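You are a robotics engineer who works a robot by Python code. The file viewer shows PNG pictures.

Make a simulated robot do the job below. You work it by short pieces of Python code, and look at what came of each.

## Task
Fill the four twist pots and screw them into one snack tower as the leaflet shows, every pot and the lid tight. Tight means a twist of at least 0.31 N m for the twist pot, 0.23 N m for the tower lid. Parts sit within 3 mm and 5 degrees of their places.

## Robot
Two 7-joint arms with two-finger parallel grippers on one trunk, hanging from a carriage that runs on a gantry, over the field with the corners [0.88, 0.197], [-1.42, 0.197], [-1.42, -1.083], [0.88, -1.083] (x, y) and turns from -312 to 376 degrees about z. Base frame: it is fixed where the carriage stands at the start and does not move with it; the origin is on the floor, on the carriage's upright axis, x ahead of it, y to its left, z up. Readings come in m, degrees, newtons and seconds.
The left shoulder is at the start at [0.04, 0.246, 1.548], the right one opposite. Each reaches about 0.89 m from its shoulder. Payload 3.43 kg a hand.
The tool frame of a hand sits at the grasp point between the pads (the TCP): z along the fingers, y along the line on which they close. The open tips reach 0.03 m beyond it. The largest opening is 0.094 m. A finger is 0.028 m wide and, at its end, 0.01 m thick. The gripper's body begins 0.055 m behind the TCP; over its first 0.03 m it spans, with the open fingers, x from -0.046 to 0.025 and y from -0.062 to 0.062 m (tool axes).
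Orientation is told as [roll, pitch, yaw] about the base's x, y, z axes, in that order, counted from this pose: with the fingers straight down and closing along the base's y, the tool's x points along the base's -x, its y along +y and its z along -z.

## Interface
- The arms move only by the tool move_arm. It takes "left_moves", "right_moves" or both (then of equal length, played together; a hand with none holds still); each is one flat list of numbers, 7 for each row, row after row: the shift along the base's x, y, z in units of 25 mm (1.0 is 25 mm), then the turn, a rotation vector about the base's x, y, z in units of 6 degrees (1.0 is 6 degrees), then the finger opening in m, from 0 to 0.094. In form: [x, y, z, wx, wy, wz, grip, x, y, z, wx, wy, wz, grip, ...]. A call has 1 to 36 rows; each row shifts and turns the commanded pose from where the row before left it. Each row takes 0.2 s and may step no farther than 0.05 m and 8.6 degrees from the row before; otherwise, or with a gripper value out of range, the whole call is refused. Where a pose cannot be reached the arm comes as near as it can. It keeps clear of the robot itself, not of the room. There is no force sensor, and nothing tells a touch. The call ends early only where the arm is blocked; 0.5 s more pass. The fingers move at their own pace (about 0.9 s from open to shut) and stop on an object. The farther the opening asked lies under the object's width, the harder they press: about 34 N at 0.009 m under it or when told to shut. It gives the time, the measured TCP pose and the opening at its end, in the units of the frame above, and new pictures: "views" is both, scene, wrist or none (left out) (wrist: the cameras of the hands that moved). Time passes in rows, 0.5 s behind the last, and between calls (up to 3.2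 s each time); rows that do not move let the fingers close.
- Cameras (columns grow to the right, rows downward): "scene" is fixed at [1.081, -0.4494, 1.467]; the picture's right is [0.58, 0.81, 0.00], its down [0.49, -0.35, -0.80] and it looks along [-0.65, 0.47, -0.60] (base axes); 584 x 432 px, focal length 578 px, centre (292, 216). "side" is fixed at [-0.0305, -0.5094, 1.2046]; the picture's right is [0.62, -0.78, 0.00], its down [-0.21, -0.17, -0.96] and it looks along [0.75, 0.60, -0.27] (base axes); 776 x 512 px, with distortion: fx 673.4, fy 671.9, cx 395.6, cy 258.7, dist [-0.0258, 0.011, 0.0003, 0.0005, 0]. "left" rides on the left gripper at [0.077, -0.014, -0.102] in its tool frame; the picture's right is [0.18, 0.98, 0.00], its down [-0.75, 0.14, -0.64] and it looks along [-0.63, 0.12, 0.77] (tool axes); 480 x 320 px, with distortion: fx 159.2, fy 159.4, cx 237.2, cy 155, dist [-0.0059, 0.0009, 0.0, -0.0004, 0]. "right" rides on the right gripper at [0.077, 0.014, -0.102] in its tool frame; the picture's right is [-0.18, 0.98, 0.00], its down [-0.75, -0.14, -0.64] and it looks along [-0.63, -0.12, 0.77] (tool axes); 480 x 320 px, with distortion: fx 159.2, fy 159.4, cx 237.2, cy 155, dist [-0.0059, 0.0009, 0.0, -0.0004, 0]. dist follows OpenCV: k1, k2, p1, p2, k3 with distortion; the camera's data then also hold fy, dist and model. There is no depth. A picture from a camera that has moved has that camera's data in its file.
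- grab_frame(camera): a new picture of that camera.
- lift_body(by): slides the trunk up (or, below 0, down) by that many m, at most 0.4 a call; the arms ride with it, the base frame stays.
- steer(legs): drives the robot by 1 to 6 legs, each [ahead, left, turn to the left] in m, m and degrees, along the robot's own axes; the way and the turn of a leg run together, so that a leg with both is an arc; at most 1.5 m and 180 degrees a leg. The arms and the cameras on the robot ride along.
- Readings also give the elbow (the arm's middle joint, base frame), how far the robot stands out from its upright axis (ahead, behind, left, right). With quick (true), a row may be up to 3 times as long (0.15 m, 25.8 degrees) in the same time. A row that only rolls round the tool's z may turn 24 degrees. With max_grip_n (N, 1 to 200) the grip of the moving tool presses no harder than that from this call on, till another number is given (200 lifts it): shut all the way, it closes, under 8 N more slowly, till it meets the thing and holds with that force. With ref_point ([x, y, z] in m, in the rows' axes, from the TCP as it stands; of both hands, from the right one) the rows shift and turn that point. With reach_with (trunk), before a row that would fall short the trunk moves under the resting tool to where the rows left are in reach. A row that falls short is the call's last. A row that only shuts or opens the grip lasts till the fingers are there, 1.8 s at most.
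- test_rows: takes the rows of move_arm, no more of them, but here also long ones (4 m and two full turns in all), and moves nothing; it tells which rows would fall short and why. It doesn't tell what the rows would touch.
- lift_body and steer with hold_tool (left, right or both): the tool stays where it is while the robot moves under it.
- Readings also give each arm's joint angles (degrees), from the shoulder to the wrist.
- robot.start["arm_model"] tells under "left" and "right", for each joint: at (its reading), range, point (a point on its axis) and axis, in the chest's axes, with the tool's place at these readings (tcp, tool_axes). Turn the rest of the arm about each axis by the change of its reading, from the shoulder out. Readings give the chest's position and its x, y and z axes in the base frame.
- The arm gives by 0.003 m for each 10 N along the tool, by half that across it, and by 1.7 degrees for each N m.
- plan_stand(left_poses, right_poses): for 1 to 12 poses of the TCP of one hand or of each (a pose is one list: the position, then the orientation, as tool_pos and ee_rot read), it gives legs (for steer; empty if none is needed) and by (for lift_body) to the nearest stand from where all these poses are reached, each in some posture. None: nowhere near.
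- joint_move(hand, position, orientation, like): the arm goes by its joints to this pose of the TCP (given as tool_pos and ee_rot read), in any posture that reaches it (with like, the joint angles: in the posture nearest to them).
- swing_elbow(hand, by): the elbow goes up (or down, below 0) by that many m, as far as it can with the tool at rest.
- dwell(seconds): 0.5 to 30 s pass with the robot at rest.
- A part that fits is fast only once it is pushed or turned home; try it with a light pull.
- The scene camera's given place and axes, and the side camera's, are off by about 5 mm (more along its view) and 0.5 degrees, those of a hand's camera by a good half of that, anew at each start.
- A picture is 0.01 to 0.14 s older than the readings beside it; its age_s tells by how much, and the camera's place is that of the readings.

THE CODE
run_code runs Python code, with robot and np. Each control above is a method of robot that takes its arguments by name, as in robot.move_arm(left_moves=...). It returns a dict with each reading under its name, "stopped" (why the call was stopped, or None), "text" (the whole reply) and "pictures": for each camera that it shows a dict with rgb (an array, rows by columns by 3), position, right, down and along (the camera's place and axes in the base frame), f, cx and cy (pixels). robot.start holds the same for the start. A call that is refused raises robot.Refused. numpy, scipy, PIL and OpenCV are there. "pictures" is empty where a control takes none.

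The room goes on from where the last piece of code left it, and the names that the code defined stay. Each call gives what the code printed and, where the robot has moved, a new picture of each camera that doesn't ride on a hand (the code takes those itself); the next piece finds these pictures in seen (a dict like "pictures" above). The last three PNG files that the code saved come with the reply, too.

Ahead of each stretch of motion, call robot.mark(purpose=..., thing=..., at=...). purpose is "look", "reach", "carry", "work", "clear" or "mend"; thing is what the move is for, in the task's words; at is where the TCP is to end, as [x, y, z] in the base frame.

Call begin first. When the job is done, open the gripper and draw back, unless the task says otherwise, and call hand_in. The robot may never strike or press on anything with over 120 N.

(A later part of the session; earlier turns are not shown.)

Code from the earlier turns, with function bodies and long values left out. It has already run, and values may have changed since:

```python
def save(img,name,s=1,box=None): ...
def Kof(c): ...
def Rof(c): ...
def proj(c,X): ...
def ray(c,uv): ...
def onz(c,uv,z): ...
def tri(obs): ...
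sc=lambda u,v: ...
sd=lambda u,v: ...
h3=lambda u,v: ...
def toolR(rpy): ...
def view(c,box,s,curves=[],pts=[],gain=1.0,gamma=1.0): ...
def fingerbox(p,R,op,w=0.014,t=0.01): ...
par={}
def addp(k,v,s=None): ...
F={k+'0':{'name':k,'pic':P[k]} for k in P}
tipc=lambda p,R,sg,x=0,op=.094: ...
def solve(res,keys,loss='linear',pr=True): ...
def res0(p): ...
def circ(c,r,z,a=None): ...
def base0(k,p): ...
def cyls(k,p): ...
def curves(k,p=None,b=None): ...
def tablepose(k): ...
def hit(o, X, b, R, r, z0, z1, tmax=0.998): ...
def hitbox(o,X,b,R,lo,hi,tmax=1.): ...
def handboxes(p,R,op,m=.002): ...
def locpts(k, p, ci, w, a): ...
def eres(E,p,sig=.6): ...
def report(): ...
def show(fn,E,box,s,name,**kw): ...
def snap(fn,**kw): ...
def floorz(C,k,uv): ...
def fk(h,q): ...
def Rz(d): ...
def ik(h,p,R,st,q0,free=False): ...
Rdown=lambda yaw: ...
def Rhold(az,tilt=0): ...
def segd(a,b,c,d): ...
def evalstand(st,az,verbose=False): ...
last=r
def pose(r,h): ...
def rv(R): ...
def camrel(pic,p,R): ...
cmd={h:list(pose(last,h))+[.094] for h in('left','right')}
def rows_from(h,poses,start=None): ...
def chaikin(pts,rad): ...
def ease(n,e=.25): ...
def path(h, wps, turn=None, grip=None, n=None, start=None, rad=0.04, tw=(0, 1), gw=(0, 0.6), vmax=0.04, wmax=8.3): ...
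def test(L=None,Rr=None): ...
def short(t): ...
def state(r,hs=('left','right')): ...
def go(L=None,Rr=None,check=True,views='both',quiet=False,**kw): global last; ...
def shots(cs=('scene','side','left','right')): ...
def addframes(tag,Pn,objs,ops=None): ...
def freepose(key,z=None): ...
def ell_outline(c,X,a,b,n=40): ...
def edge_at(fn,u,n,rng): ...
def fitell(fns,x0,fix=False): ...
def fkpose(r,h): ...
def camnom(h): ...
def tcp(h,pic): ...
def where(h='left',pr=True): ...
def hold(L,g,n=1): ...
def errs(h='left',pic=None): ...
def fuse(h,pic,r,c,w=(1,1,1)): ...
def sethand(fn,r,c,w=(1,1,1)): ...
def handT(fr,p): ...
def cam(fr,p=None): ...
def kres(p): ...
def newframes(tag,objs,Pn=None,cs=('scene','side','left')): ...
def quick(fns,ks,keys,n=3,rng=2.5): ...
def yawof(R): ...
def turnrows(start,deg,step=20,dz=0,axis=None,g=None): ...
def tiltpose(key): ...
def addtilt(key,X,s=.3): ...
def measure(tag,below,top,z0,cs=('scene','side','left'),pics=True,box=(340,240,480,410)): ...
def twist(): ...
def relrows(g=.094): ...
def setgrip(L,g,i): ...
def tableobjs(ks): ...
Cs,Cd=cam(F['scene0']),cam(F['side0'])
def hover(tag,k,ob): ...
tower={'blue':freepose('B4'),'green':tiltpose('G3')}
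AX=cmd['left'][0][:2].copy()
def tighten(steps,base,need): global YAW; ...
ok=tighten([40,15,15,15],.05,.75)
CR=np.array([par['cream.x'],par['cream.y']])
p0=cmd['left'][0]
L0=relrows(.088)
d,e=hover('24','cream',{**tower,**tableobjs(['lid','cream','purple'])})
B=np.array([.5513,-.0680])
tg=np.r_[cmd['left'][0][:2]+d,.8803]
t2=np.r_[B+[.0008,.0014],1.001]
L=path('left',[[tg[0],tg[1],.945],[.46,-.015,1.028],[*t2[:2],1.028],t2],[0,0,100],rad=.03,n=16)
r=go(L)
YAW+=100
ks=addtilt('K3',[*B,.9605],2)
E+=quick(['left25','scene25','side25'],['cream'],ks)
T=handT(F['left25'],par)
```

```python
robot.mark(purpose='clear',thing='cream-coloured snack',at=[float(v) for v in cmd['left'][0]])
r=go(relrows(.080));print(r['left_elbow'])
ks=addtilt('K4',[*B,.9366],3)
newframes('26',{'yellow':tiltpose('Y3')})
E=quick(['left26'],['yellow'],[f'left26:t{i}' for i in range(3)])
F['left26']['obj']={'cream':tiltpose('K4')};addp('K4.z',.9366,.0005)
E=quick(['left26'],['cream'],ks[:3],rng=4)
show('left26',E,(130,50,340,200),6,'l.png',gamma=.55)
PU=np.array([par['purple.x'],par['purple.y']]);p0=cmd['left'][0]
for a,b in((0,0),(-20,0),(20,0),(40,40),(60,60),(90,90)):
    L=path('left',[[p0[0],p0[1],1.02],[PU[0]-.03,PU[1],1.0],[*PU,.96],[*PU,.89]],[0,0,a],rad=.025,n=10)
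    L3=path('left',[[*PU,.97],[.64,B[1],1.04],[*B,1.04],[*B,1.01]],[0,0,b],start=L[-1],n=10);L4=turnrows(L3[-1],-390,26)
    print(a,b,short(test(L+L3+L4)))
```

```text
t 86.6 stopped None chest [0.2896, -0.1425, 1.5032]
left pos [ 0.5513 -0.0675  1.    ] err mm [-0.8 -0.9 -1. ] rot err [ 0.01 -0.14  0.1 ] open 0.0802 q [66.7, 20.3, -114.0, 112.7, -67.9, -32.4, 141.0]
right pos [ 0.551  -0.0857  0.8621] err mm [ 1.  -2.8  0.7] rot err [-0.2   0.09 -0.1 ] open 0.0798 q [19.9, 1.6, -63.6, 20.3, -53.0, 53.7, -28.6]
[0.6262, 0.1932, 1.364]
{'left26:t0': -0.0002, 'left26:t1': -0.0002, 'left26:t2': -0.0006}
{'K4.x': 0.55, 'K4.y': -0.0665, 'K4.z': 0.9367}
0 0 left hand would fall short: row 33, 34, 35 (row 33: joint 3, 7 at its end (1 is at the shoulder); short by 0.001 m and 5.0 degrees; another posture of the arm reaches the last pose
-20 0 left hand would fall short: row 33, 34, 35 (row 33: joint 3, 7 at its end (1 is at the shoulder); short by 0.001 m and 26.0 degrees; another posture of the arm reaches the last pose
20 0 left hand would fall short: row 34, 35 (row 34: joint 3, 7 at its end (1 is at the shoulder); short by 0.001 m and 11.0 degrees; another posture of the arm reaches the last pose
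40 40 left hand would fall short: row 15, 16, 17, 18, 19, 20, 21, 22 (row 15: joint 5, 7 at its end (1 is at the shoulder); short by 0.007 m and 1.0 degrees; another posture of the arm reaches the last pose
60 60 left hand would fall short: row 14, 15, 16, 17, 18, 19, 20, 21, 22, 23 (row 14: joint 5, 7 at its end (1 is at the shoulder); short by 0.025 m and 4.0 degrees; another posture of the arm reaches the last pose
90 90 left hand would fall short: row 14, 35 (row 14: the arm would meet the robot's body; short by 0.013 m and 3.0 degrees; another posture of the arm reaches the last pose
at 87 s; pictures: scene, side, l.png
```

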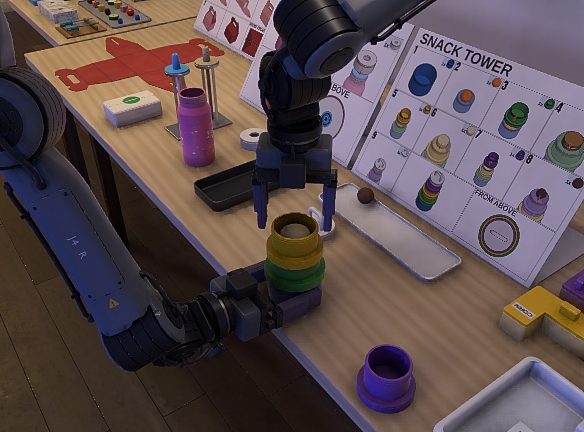

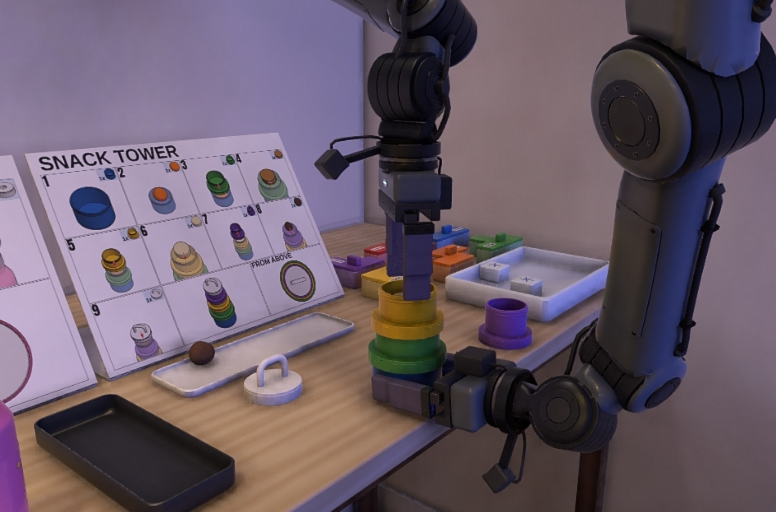

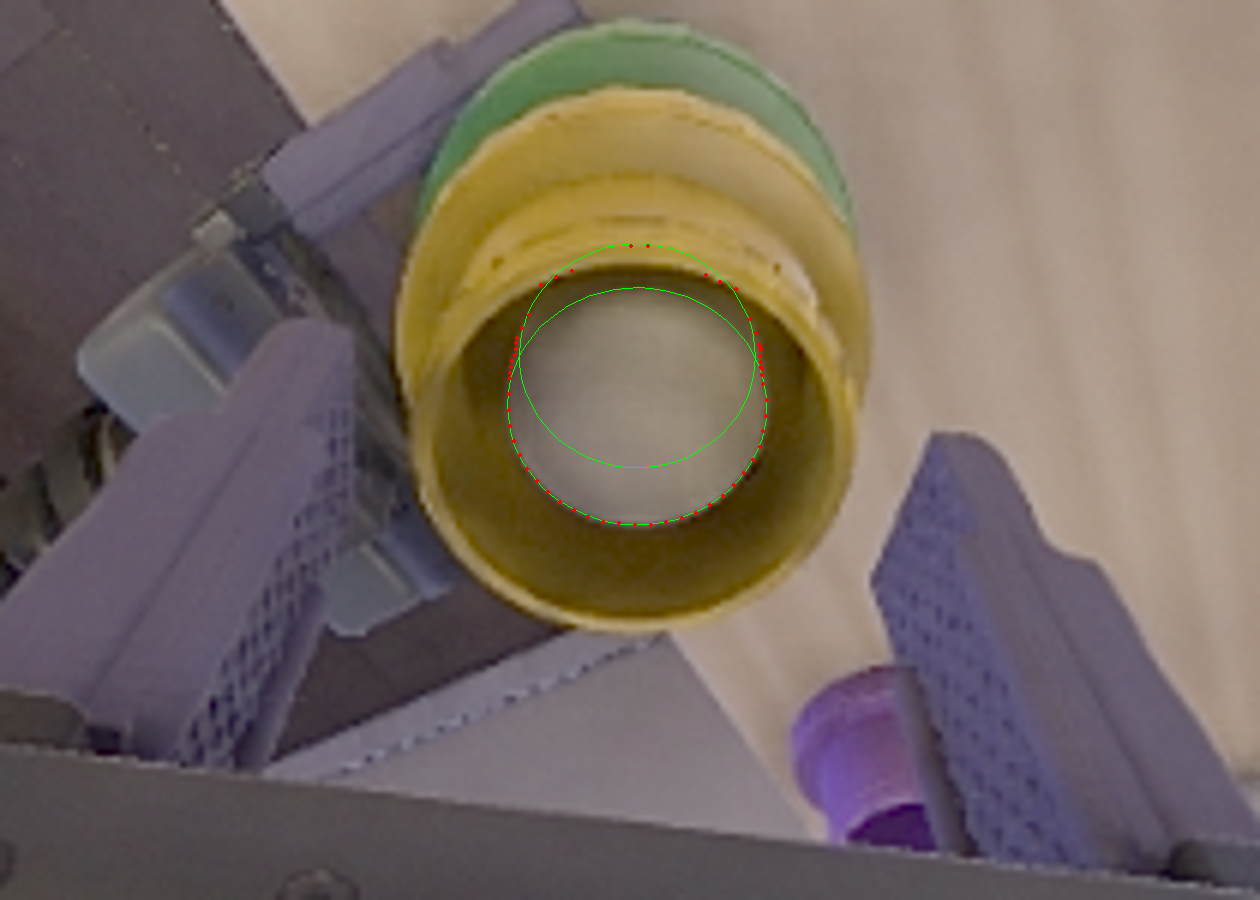

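```python
def purplepaths(a,b,via=[.65,1.035],start=None):
    L=path('left',[[p0[0],p0[1],1.018],[PU[0]-.04,PU[1],.995],[*PU,.96],[*PU,.934]],[0,0,a],rad=.025,n=13)
    L2=path('left',[[*PU,.89]],start=L[-1],n=1)
    L3=path('left',[[*PU,.95],[via[0],B[1],via[1]],[*B,via[1]],[*B,1.023]],[0,0,b],start=L2[-1],n=13,rad=.03)
    L4=path('left',[[*B,1.008]],start=L3[-1],n=1)
    return L,L2,L3,L4,turnrows(L4[-1],-384,48)
for a,b in((20,25),(25,30),(30,30),(45,15),(70,90),(90,70),(90,85),(95,90),(100,80),(100,95),(80,100)):
    Ls=purplepaths(a,b);print(a,b,short(test(sum(Ls,[]))))
```

```text
20 25 left hand would fall short: row 24, 25, 26, 27, 28, 36 (row 24: joint 5, 7 at its end (1 is at the shoulder); short by 0.008 m and 1.0 degrees; another posture of the arm reaches the last pose
25 30 left hand would fall short: row 23, 24, 25, 26, 27, 28, 29 (row 23: joint 5, 7 at its end (1 is at the shoulder); short by 0.012 m and 1.0 degrees; another posture of the arm reaches the last pose
30 30 left hand would fall short: row 23, 24, 25, 26, 27, 28, 29 (row 23: joint 5, 7 at its end (1 is at the shoulder); short by 0.03 m and 3.0 degrees; another posture of the arm reaches the last pose
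45 15 left hand would fall short: row 22, 23, 24, 25, 26, 27, 28, 29 (row 22: joint 5, 7 at its end (1 is at the shoulder); short by 0.018 m and 1.0 degrees; another posture of the arm reaches the last pose
70 90 left hand would fall short: row 19, 36 (row 19: joint 5, 7 at its end (1 is at the shoulder); short by 0.029 m and 7.0 degrees; another posture of the arm reaches the last pose
90 70 left hand would fall short: row 20, 36 (row 20: the arm would meet the robot's body; short by 0.026 m and 5.0 degrees; another posture of the arm reaches the last pose
90 85 left hand would fall short: row 20, 36 (row 20: the arm would meet the robot's body; short by 0.025 m and 6.0 degrees; another posture of the arm reaches the last pose
95 90 left hand would fall short: row 20 (row 20: the arm would meet the robot's body; short by 0.017 m and 4.0 degrees; another posture of the arm reaches the last pose
100 80 left hand would fall short: row 20 (row 20: the arm would meet the robot's body; short by 0.013 m and 3.0 degrees; another posture of the arm reaches the last pose
100 95 every row is in reach
80 100 left hand would fall short: row 20 (row 20: the arm would meet the robot's body; short by 0.026 m and 8.0 degrees; another posture of the arm reaches the last pose
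at 87 s; pictures: scene, side
```

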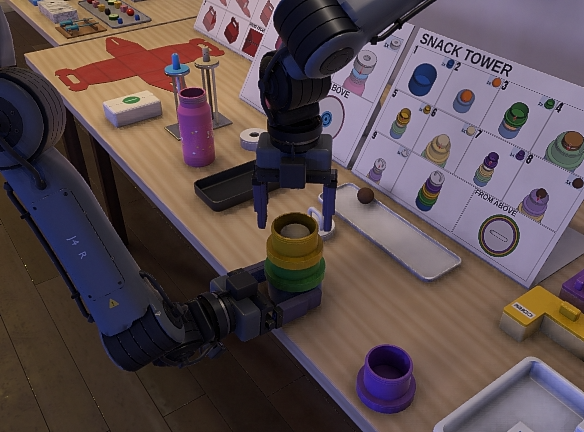

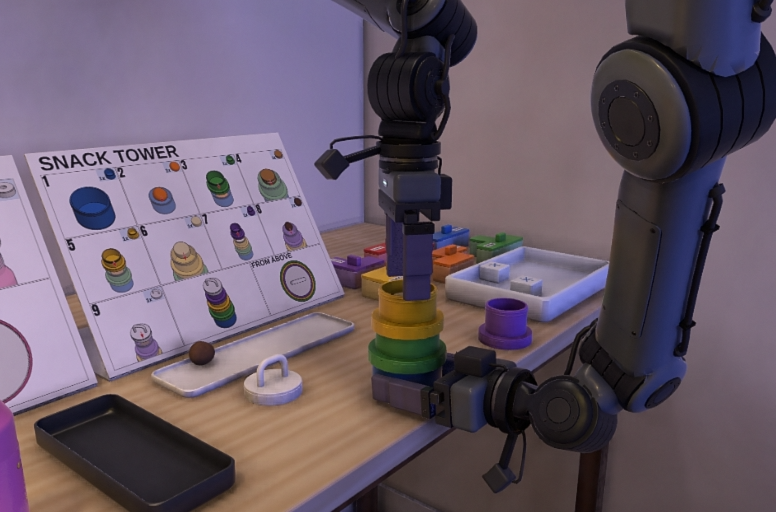

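```python
def pp(a,b,n1=16):
    L=path('left',[[p0[0],p0[1],1.018],[PU[0]-.04,PU[1],.995],[*PU,.96],[*PU,.934]],[0,0,a],rad=.025,n=n1)
    L2=path('left',[[*PU,.89]],start=L[-1],n=1)
    L3=path('left',[[*PU,.95],[.65,B[1],1.035],[*B,1.035],[*B,1.023]],[0,0,b],start=L2[-1],n=12,rad=.03)
    L4=path('left',[[*B,1.008]],start=L3[-1],n=1)
    return L,L2,L3,L4,turnrows(L4[-1],-384,64)
for a,b in((110,85),(120,75),(120,65),(128,67),(128,55),(140,55),(150,45)):
    Ls=pp(a,b);print(a,b,short(test(sum(Ls,[]))))
st=(.2896,-.1425,0,1.5032)
for nm,pt in(('purple hover',[*PU,.934]),('purple',[*PU,.89])):
    for yaw in(20,40,60,80,100):
        q,e,m,pts=ik('left',np.array(pt),Rdown(yaw),st,[50,10,-90,70,-60,-45,150]);print(nm,yaw,q.round(),round(e,4),pts[3])
```

```text
110 85 left hand would fall short: row 10, 11, 12 (row 10: joint 5, 7 at its end (1 is at the shoulder); short by 0.009 m and 4.0 degrees; another posture of the arm reaches the last pose
120 75 left hand would fall short: row 8, 9, 10, 11, 12, 13, 14, 15 (row 8: joint 5, 7 at its end (1 is at the shoulder); short by 0.005 m and 3.0 degrees; another posture of the arm reaches the last pose
120 65 left hand would fall short: row 8, 9, 10, 11, 12, 13, 14, 15, 34 (row 8: joint 5, 7 at its end (1 is at the shoulder); short by 0.005 m and 3.0 degrees; another posture of the arm reaches the last pose
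128 67 left hand would fall short: row 8, 9, 10, 11, 12, 13, 14, 15, 16 (row 8: joint 5, 7 at its end (1 is at the shoulder); short by 0.017 m and 9.0 degrees; another posture of the arm reaches the last pose
128 55 left hand would fall short: row 8, 9, 10, 11, 12, 13, 14, 15, 16, 34 (row 8: joint 5, 7 at its end (1 is at the shoulder); short by 0.017 m and 9.0 degrees; another posture of the arm reaches the last pose
140 55 left hand would fall short: row 7, 8, 9, 10, 11, 12, 13, 14, 15, 16 (row 7: joint 5, 7 at its end (1 is at the shoulder); short by 0.018 m and 10.0 degrees; another posture of the arm reaches the last pose
150 45 left hand would fall short: row 6, 7, 8, 9, 10, 11, 12, 13, 14, 15, 16, 17 (row 6: joint 5, 7 at its end (1 is at the shoulder); short by 0.014 m and 7.0 degrees; another posture of the arm reaches the last pos
purple hover 20 [ 42.   9. -61.  56. -71. -47. 136.] 0.0 [0.5692 0.1306 1.2632]
purple hover 40 [ 33.   6. -41.  57. -69. -63. 141.] 0.0 [0.5345 0.116  1.2319]
purple hover 60 [ 19.  -1. -21.  66. -45. -82. 125.] 0.0 [0.4696 0.0837 1.1937]
purple hover 80 [ 16.  -3. -20.  69. -28. -84. 129.] 0.0 [0.4512 0.0744 1.1868]
purple hover 100 [ 14.  -4. -21.  71. -12. -85. 133.] 0.0 [0.4399 0.066  1.1835]
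purple 20 [ 39.   6. -58.  47. -60. -48. 123.] 0.0 [0.5568 0.1132 1.2501]
purple 40 [ 33.   5. -45.  49. -56. -59. 130.] 0.0 [0.532  0.1087 1.2297]
purple 60 [ 26.   2. -32.  54. -45. -69. 133.] 0.0 [0.4997 0.0977 1.2086]
purple 80 [ 20.  -1. -26.  58. -31. -75. 135.] 0.0 [0.4734 0.0841 1.1955]
purple 100 [ 17.  -4. -23.  60. -15. -77. 138.] 0.0 [0.4557 0.0698 1.189 ]
at 87 s; pictures: scene, side
```

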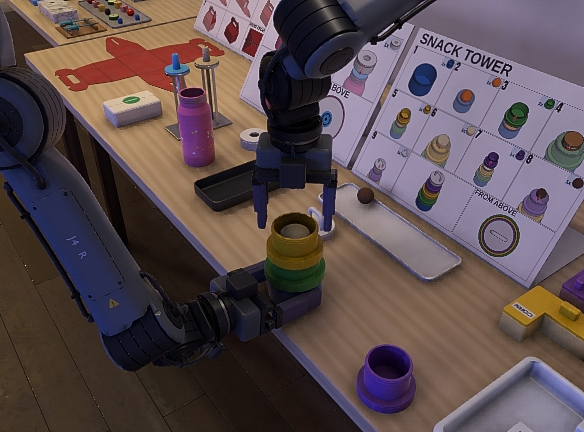

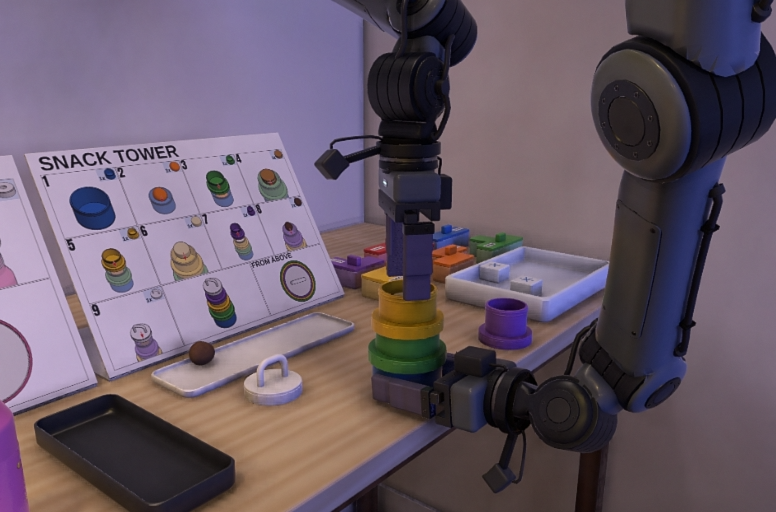

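```python
def pp(a,c,b):
    L=path('left',[[p0[0],p0[1],1.018],[PU[0]-.05,PU[1],.995],[*PU,.96],[*PU,.934]],[0,0,a],rad=.025,n=12)
    L2=path('left',[[*PU,.89]],[0,0,c],start=L[-1],n=6)
    L3=path('left',[[*PU,.95],[.65,B[1],1.035],[*B,1.035],[*B,1.023]],[0,0,b],start=L2[-1],n=11,rad=.03)
    L4=path('left',[[*B,1.008]],start=L3[-1],n=1)
    return L,L2,L3,L4,turnrows(L4[-1],-384,64)
for a,c,b in((70,45,80),(80,45,70),(85,45,65),(90,45,60),(85,45,75),(90,45,50)):
    Ls=pp(a,c,b);print(a,c,b,short(test(sum(Ls,[]))))
```

```text
70 45 80 every row is in reach
80 45 70 every row is in reach
85 45 65 every row is in reach
90 45 60 every row is in reach
85 45 75 every row is in reach
90 45 50 left hand would fall short: row 34 (row 34: the arm would meet the robot's body; short by 0.001 m and 46.0 degrees; another posture of the arm reaches the last pose
at 87 s; pictures: scene, side
```

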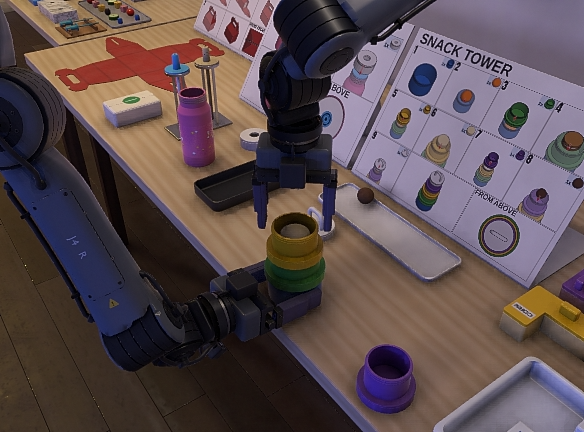

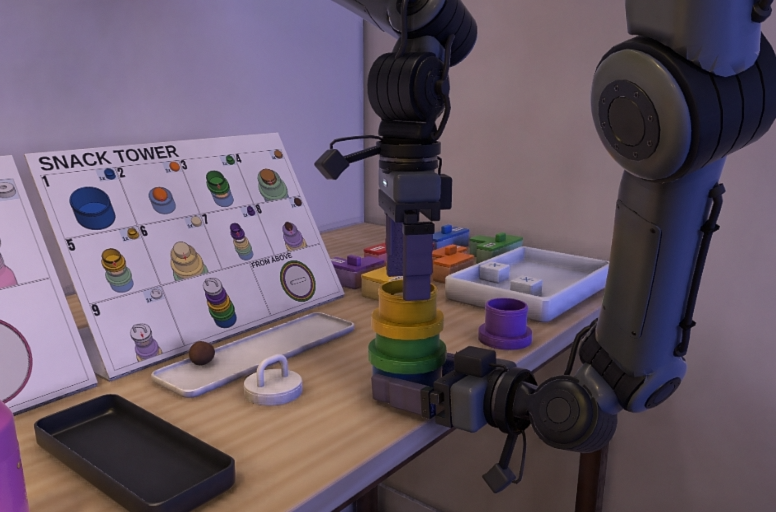

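```python
print('white tray',tri([(Cs,(530,358)),(Cd,(447,280))]),onz(Cs,[(436,430),(530,358)],.868))
L=path('left',[[p0[0],p0[1],1.018],[PU[0]-.05,PU[1],.995],[*PU,.96],[*PU,.934]],[0,0,85],rad=.025,n=14,grip=.084,gw=(.3,1))
robot.mark(purpose='reach',thing='purple twist pot',at=[float(PU[0]),float(PU[1]),.934])
r=go(L);YAW+=85;errs();print(r['left_elbow'])
d,e=hover('27','purple',{**tower,**tableobjs(['lid','purple'])})
```

```text
white tray (array([0.8566, 0.0841, 0.8743]), [array([-0.1,  0.2]), array([-0.1, -0.1])]) [[ 0.8561 -0.0868  0.868 ]
 [ 0.8541  0.0902  0.868 ]]
t 89.9 stopped None chest [0.2897, -0.142, 1.5015]
left pos [ 0.7663 -0.0784  0.9299] err mm [ 0.8  0.  -4.1] rot err [0.14 0.   0.2 ] open 0.0842 q [52.5, 10.5, -82.5, 57.2, -67.7, -30.0, 173.4]
right pos [ 0.5507 -0.0855  0.8621] err mm [ 0.7 -2.6  0.7] rot err [0.  0.1 0.1] open 0.0798 q [19.7, 1.8, -62.3, 20.8, -54.2, 52.5, -29.6]
left
   read/cam/fk - cmd
   [ 0.78  0.01 -4.1   0.14  0.    0.2 ]
   [ 0.61 -1.58 -2.18 -0.04  0.05  0.19]
   [ 0.6  -0.06 -2.07  0.06  0.02  0.13]
[0.5998, 0.1375, 1.2954]
{'purple.x': 0.7656, 'purple.y': -0.0784}
{'left27:t0': 0.0005, 'left27:t1': 0.0012, 'left27:t2': 0.0003}
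in tool [0.0012 0.0001 0.0924] hand-cmd [ 0.001   0.0007 -0.0018] needed shift [-0.0009 -0.0007]
at 90 s; pictures: scene, side, l.png
```

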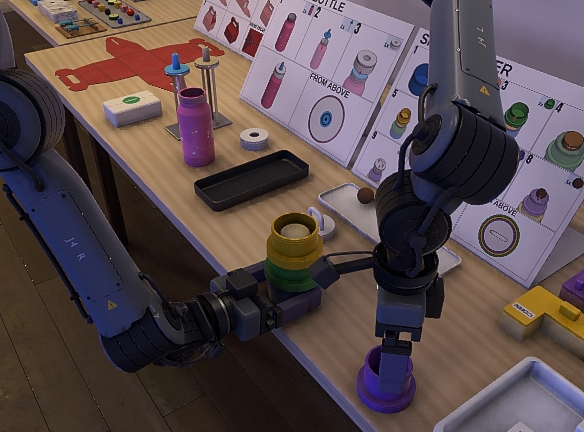

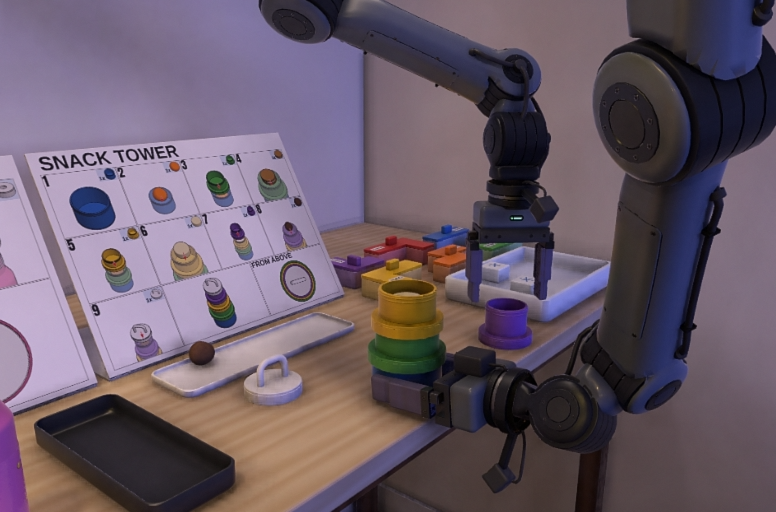

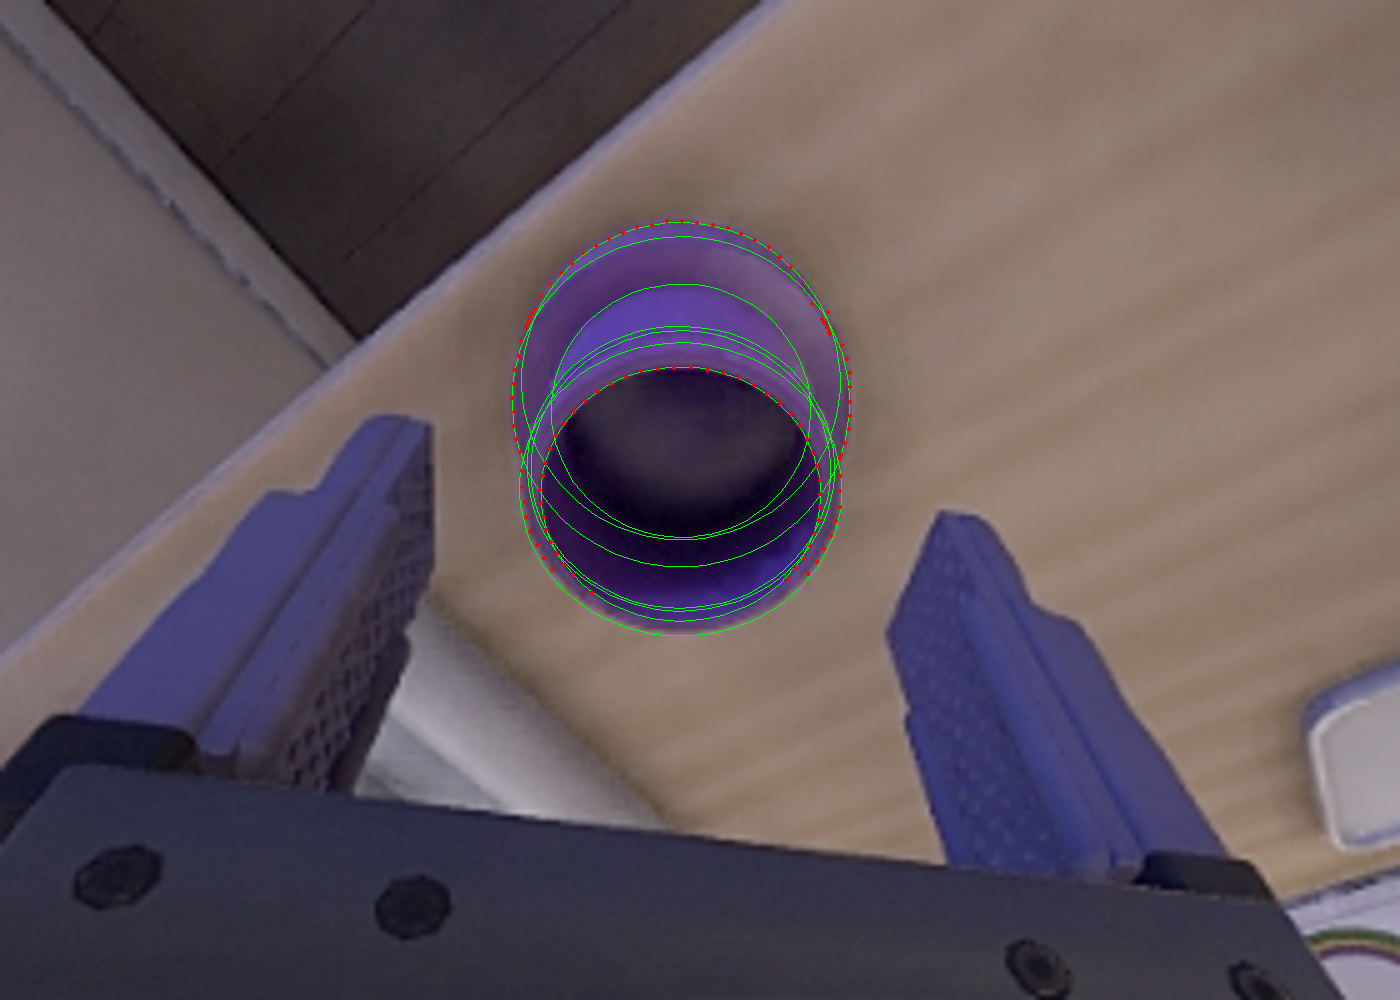

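```python
r=robot.swing_elbow(hand='left',by=-.105);last=r;print(r['text']);errs()
d,e=hover('28','purple',{**tower,**tableobjs(['lid','purple'])})
for c,b in((25,85),(30,80),(30,70),(30,90)):
    L2=path('left',[[*PU,.89]],[0,0,c],n=4)
    L3=path('left',[[*PU,.95],[.65,B[1],1.04],[*B,1.04],[*B,1.023]],[0,0,b],start=L2[-1],n=14,rad=.03)
    L4=path('left',[[*B,1.008]],start=L3[-1],n=1)
    print(YAW+c+b,short(test(L2+L3+L4+turnrows(L4[-1],-384,23))))
```

```text
time: 91.9
left_tool_pos: [0.766, -0.0795, 0.9313]
left_ee_rot: [0.1, 0.0, 45.0]
left_opening: 0.0842
left_joint angles: [20.9, -0.9, -22.3, 64.0, -48.9, -80.7, 114.8]
left_elbow: [0.4773, 0.0886, 1.199]
right_tool_pos: [0.5508, -0.0856, 0.8621]
right_ee_rot: [1.2, -85.0, 88.9]
right_opening: 0.0798
right_joint angles: [19.8, 1.6, -63.0, 20.4, -53.6, 53.2, -29.1]
right_elbow: [0.4575, -0.3692, 1.1879]
trunk travel left (down, up): [-0.736, 0.045]
robot x, y, heading: [0.2882, -0.1458, 0.0]
stands out: [0.528, 0.094, 0.309, 0.316]
chest position: [0.2898, -0.1425, 1.5027]
chest axes: [[1.0, -0.0016, 0.0001], [0.0016, 1.0, 0.0], [-0.0001, 0.0, 1.0]]
left
   read/cam/fk - cmd
   [ 0.48 -1.09 -2.7   0.07  0.07 -0.  ]
   [ 0.53 -0.89 -3.08  0.    0.12  0.06]
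   [ 0.49 -1.77 -1.21  0.04  0.07 -0.05]
{'purple.x': 0.7656, 'purple.y': -0.0785}
{'left28:t0': 0.0004, 'left28:t1': 0.0005, 'left28:t2': 0.0002}
in tool [0.0004 0.0004 0.0925] hand-cmd [ 0.0007 -0.0001 -0.0017] needed shift [-0.0007  0.0001]
155 every row is in reach
155 every row is in reach
145 every row is in reach
165 every row is in reach
at 92 s; pictures: scene, side, l.png
```

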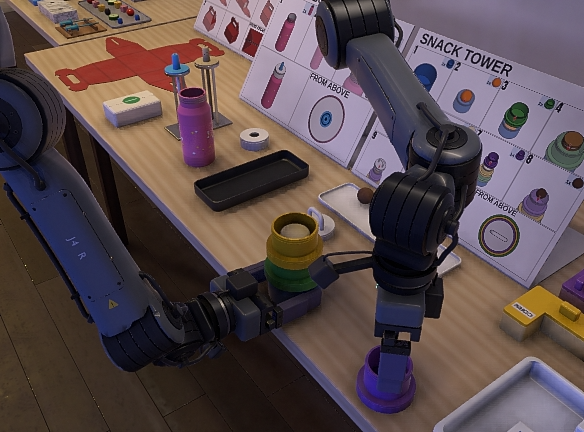

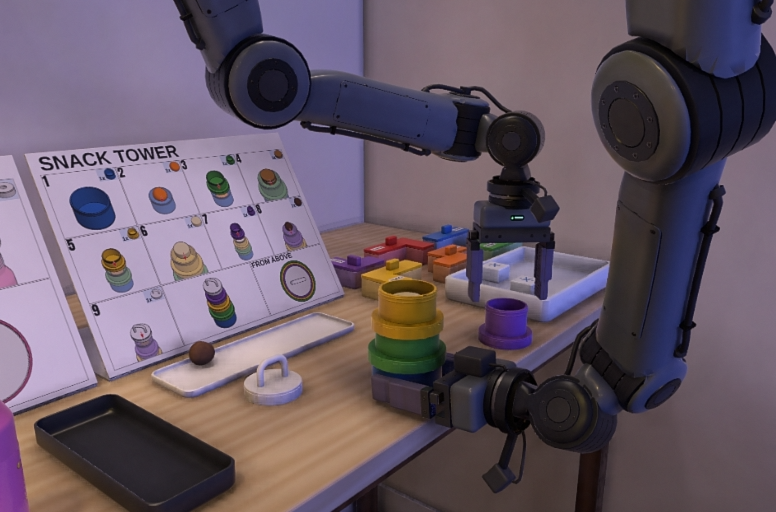

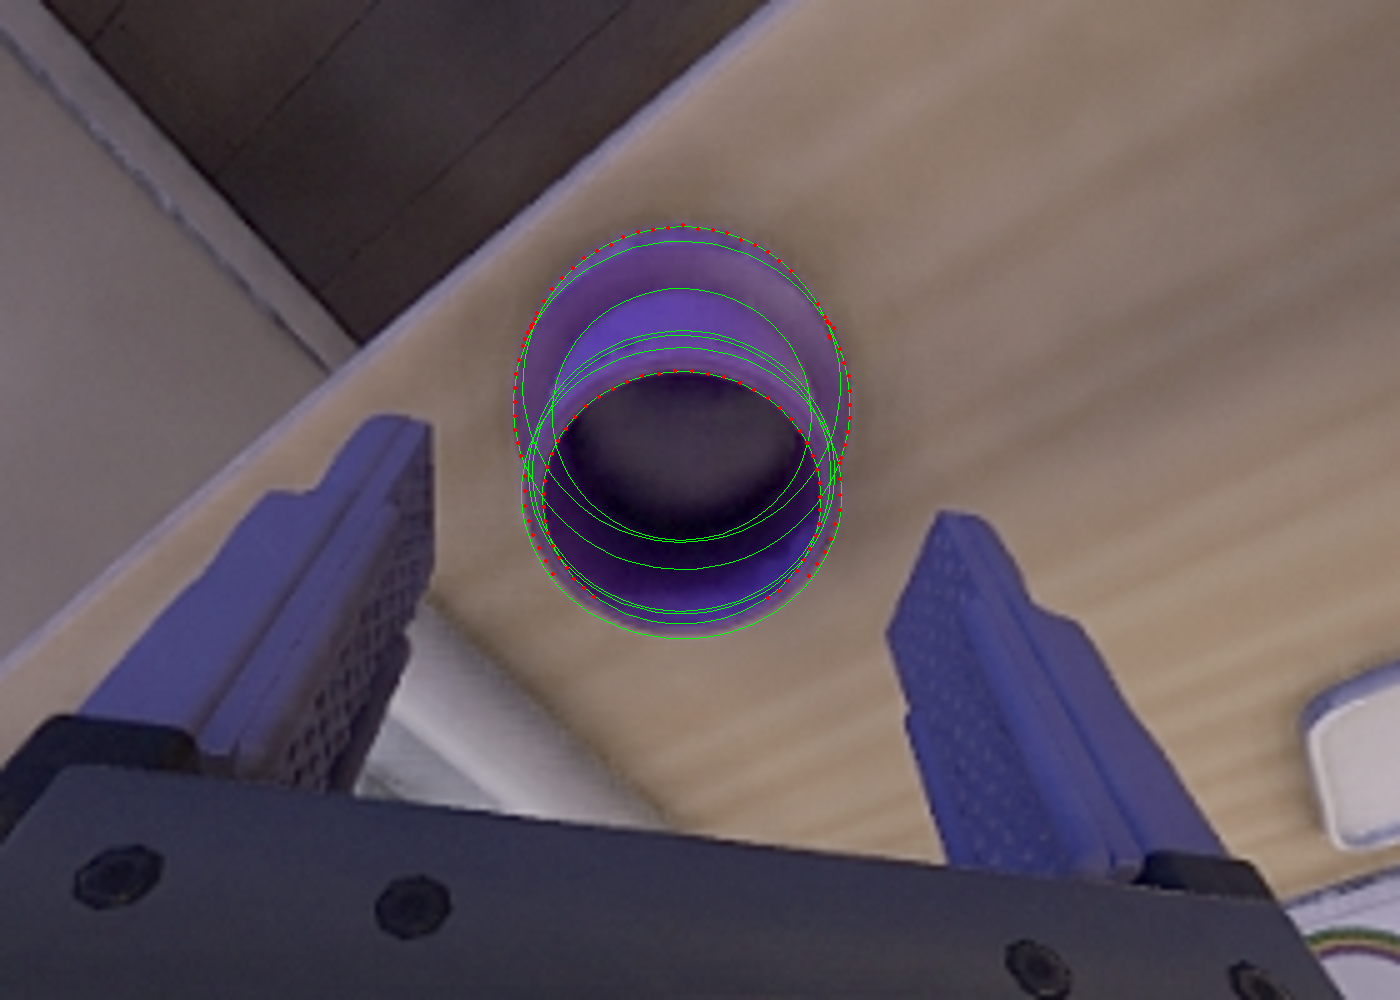

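```python
tg=np.r_[cmd['left'][0][:2]+d,.891]
robot.mark(purpose='reach',thing='purple twist pot',at=[float(v) for v in tg])
r=go(hold(hold(path('left',[tg],[0,0,28],n=5,tw=(0,.8)),cmd['left'][2]),0.0),max_grip_n=16);YAW+=28
assert .054<r['left_opening']<.062
t2=np.r_[B+[.0005,.0006],1.024]
L=path('left',[[tg[0],tg[1],.955],[.66,B[1],1.042],[*t2[:2],1.042],t2],[0,0,80],rad=.03,n=15)
L3=path('left',[t2-[0,0,.014]],start=L[-1],n=1);L4=turnrows(L3[-1],-384,20)
t=test(L+L3+L4);print(t);print([np.round(p,3) for p,R,g in L])
assert 'every row' in t
robot.mark(purpose='carry',thing='purple twist pot',at=[float(v) for v in t2])
r=go(L);YAW+=80;errs();twist()
X=measure('29',tower,'purple',.973,box=(340,170,480,370))
E=quick(['scene29','side29'],['yellow'],['Y3.x','Y3.y','Y3.z'])
```

```text
t 95.7 stopped None chest [0.2897, -0.1425, 1.5027]
left pos [ 0.7647 -0.0803  0.8889] err mm [-0.1 -1.9 -2.1] rot err [-0.07  0.12  0.2 ] open 0.057 q [19.9, -1.4, -25.4, 58.2, -29.6, -75.1, 126.5]
right pos [ 0.5509 -0.0855  0.8621] err mm [ 0.9 -2.6  0.7] rot err [-0.1  0.1  0.2] open 0.0798 q [19.9, 1.6, -63.0, 20.4, -53.6, 53.2, -29.1]
every row is in reach
[array([ 0.765, -0.078,  0.898]), array([ 0.765, -0.078,  0.912]), array([ 0.764, -0.078,  0.933]), array([ 0.756, -0.078,  0.957]), array([ 0.739, -0.076,  0.976]), array([ 0.72 , -0.074,  0.993]), array([ 0.7  , -0.072,  1.009]), array([ 0.68 , -0.07 ,  1.025]), array([ 0.658, -0.069,  1.037]), array([ 0.633, -0.068,  1.042]), array([ 0.607, -0.068,  1.042]), array([ 0.582, -0.068,  1.042]), array([ 0.561, -0.067,  1.04 ]), array([ 0.552, -0.067,  1.031]), array([ 0.552, -0.067,  1.024])]
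t 99.2 stopped None chest [0.2897, -0.1425, 1.503]
left pos [ 0.5512 -0.0682  1.0229] err mm [-0.6 -0.8 -1.1] rot err [ 0.04 -0.13 -0.2 ] open 0.0569 q [-4.0, 20.0, -54.5, 119.2, 37.8, -103.0, 172.6]
right pos [ 0.5509 -0.0855  0.8621] err mm [ 0.9 -2.6  0.7] rot err [-0.1  0.1  0.2] open 0.0798 q [19.9, 1.6, -63.3, 20.3, -53.4, 53.4, -28.9]
left
   read/cam/fk - cmd
   [-0.6  -0.8  -1.1   0.04 -0.13 -0.2 ]
   [-0.39 -1.73 -1.11  0.04 -0.09 -0.  ]
   [-0.1  -1.3  -0.28  0.02 -0.23  0.02]
yaw lag left [-0.2  -0.    0.02] mean -0.06  right [0.196 0.13  0.112] q7 172.6 open 0.0569 0.0798
{'M29.x': 0.5511, 'M29.y': -0.0682, 'M29.z': 0.9733, 'M29.a': 0.0006, 'M29.b': -0.0013}
{'left29:t0': -0.0002, 'left29:t1': 0.0002, 'left29:t2': 0.0001}
in tool [-0.0002  0.0003  0.0501] hand-cmd [-0.0005 -0.0006 -0.0006] base-cmd [-0.0007 -0.0008 -0.0507]
{'Y3.x': 0.5512, 'Y3.y': -0.0679, 'Y3.z': 0.9209}
at 99 s; pictures: scene, side, a.png, l.png
```

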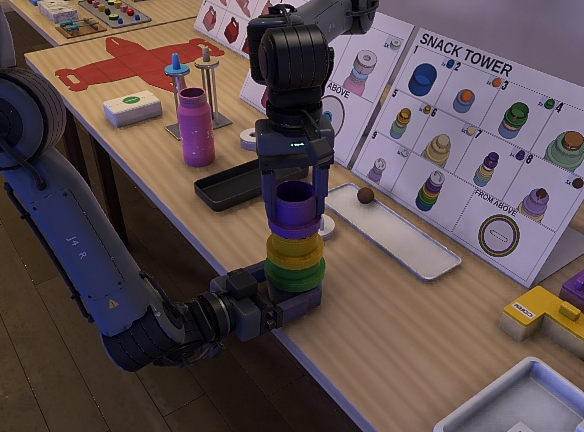

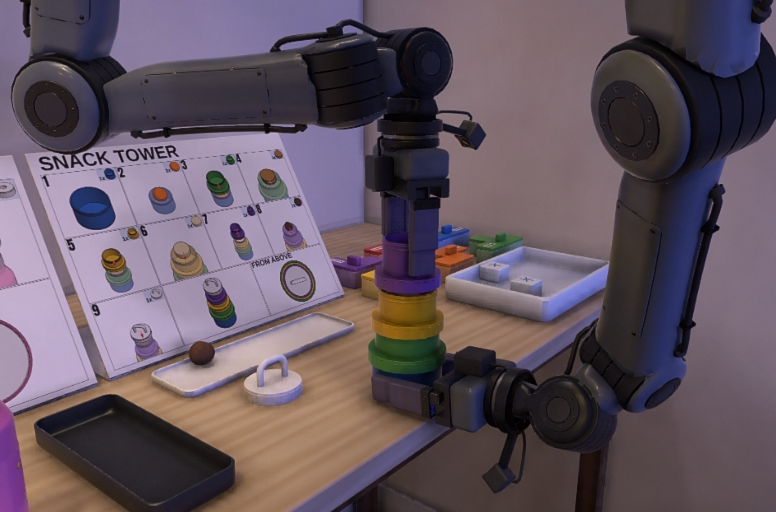

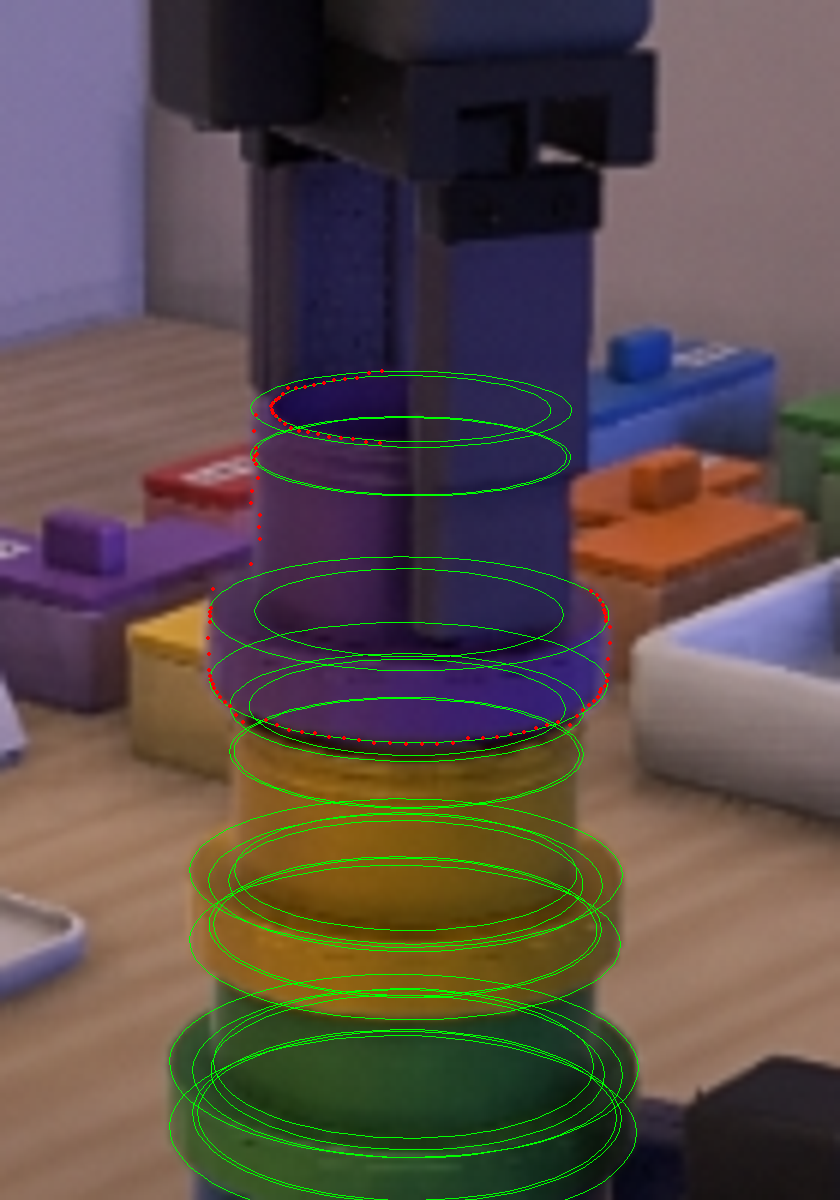

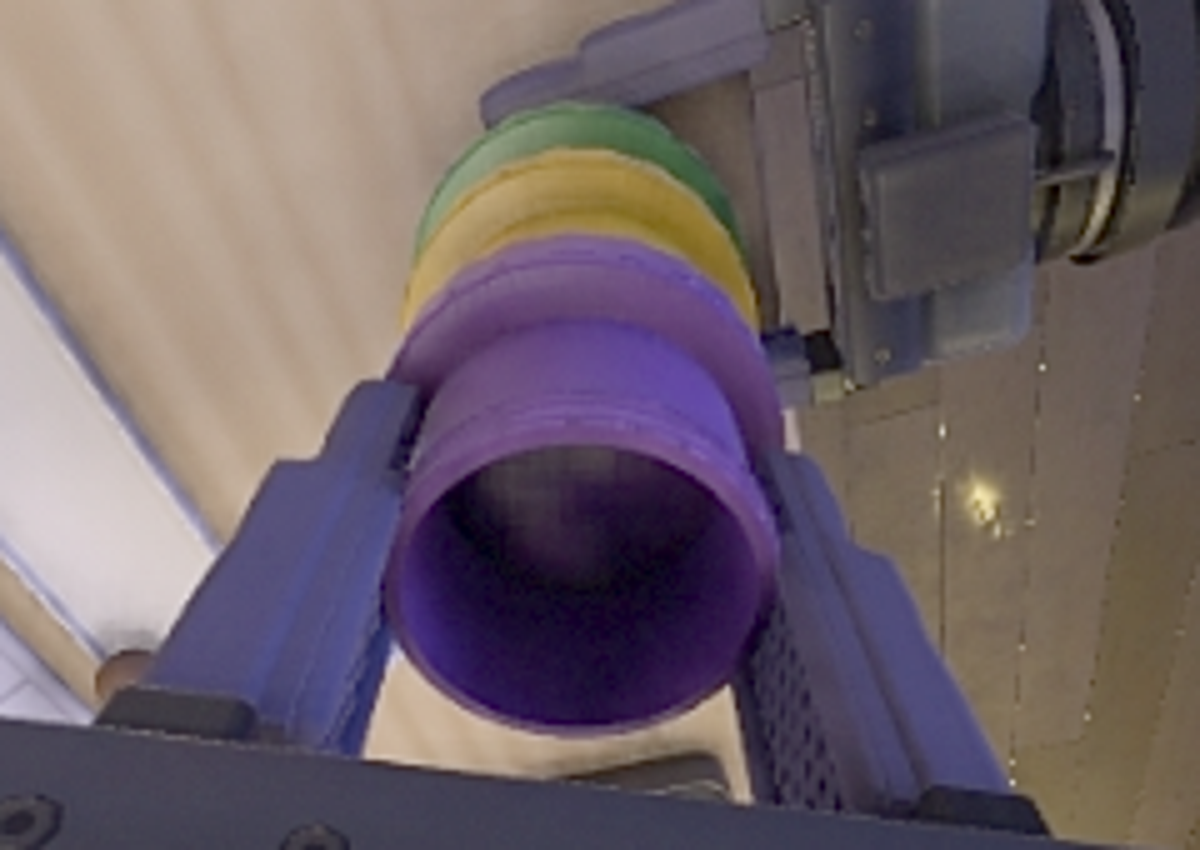

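```python
p0=cmd['left'][0]
robot.mark(purpose='carry',thing='purple twist pot',at=[.551,-.068,1.01])
r=go(path('left',[p0+[.0001,.0002,-.002],p0+[.0001,.0002,-.0137]],n=5),quiet=True);t0=twist()
X=measure('30',tower,'purple',.960,pics=False)
assert X[2]<.962
robot.mark(purpose='work',thing='purple twist pot',at=[.551,-.068,1.006])
AX=cmd['left'][0][:2].copy()
r=go(turnrows(cmd['left'],-330,15,dz=-.0039,axis=AX));YAW-=330
t=twist()
X=measure('31',tower,'purple',.9565,pics=False)
ok=.1-t[1].mean()>.8 or tighten([34,12,12],.1,.8);print(ok)
errs();errs('right')
X=measure('32',tower,'purple',.956,box=(340,190,480,390))
```

```text
yaw lag left [-0.2  -0.08  0.02] mean -0.09  right [0.101 0.139 0.057] q7 169.7 open 0.0569 0.0798
{'M30.x': 0.5506, 'M30.y': -0.0681, 'M30.z': 0.9606, 'M30.a': 0.0018, 'M30.b': -0.0014}
{'left30:t0': -0.0007, 'left30:t1': -0.0005, 'left30:t2': -0.0}
in tool [-0.      0.0003  0.05  ] hand-cmd [-0.0012 -0.0007  0.0003] base-cmd [-0.0013 -0.0009 -0.0497]
t 105.2 stopped None chest [0.2898, -0.1425, 1.5028]
left pos [ 0.5509 -0.0682  1.0072] err mm [-1.  -1.   0.8] rot err [ 0.11 -0.19 -0.1 ] open 0.0571 q [-19.9, -8.6, -12.2, 114.4, -63.4, -103.5, -105.6]
right pos [ 0.5509 -0.0857  0.8621] err mm [ 0.9 -2.8  0.7] rot err [ 0.   -0.02  0.  ] open 0.0798 q [19.8, 1.6, -63.1, 20.4, -53.5, 53.3, -29.1]
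yaw lag left [-0.1  -0.03 -0.16] mean -0.1  right [0.001 0.033 0.067] q7 -105.6 open 0.0571 0.0798
{'M31.x': 0.5507, 'M31.y': -0.0681, 'M31.z': 0.9568, 'M31.a': 0.001, 'M31.b': -0.0002}
{'left31:t0': -0.0006, 'left31:t1': -0.0001, 'left31:t2': 0.0}
in tool [-0.0002  0.0003  0.05  ] hand-cmd [-0.0011 -0.0007  0.0004] base-cmd [-0.0012 -0.0009 -0.0496]
yaw lag left [1.2  1.27 1.2 ] mean 1.22  right [-0.9   -0.813 -0.84 ] q7 -137.5 open 0.0571 0.0798
  yaw -211 twist by holder 0.56 [-19.8, -8.7, -12.0, 114.0, -64.3, -103.6, -137.5]
True
left
   read/cam/fk - cmd
   [ 0.1  -1.9  -0.02  0.17 -0.1   1.2 ]
   [-0.64 -2.05  0.36  0.1  -0.2   1.27]
   [-0.55 -1.28 -0.29  0.12 -0.07  1.2 ]
right
   read/cam/fk - cmd
   [ 1.1  -2.87  0.47  0.   -0.   -0.9 ]
   [ 1.48 -3.59  0.5  -0.11  0.04 -0.81]
   [ 2.06 -3.16 -0.12 -0.1   0.04 -0.84]
{'M32.x': 0.5512, 'M32.y': -0.0683, 'M32.z': 0.9563, 'M32.a': 0.0012, 'M32.b': -0.0005}
{'left32:t0': -0.0006, 'left32:t1': 0.0005, 'left32:t2': 0.0}
in tool [0.0002 0.0004 0.0498] hand-cmd [-0.0008 -0.0008  0.0001] base-cmd [-0.0007 -0.0011 -0.0497]
at 106 s; pictures: scene, side, a.png, l.png
```

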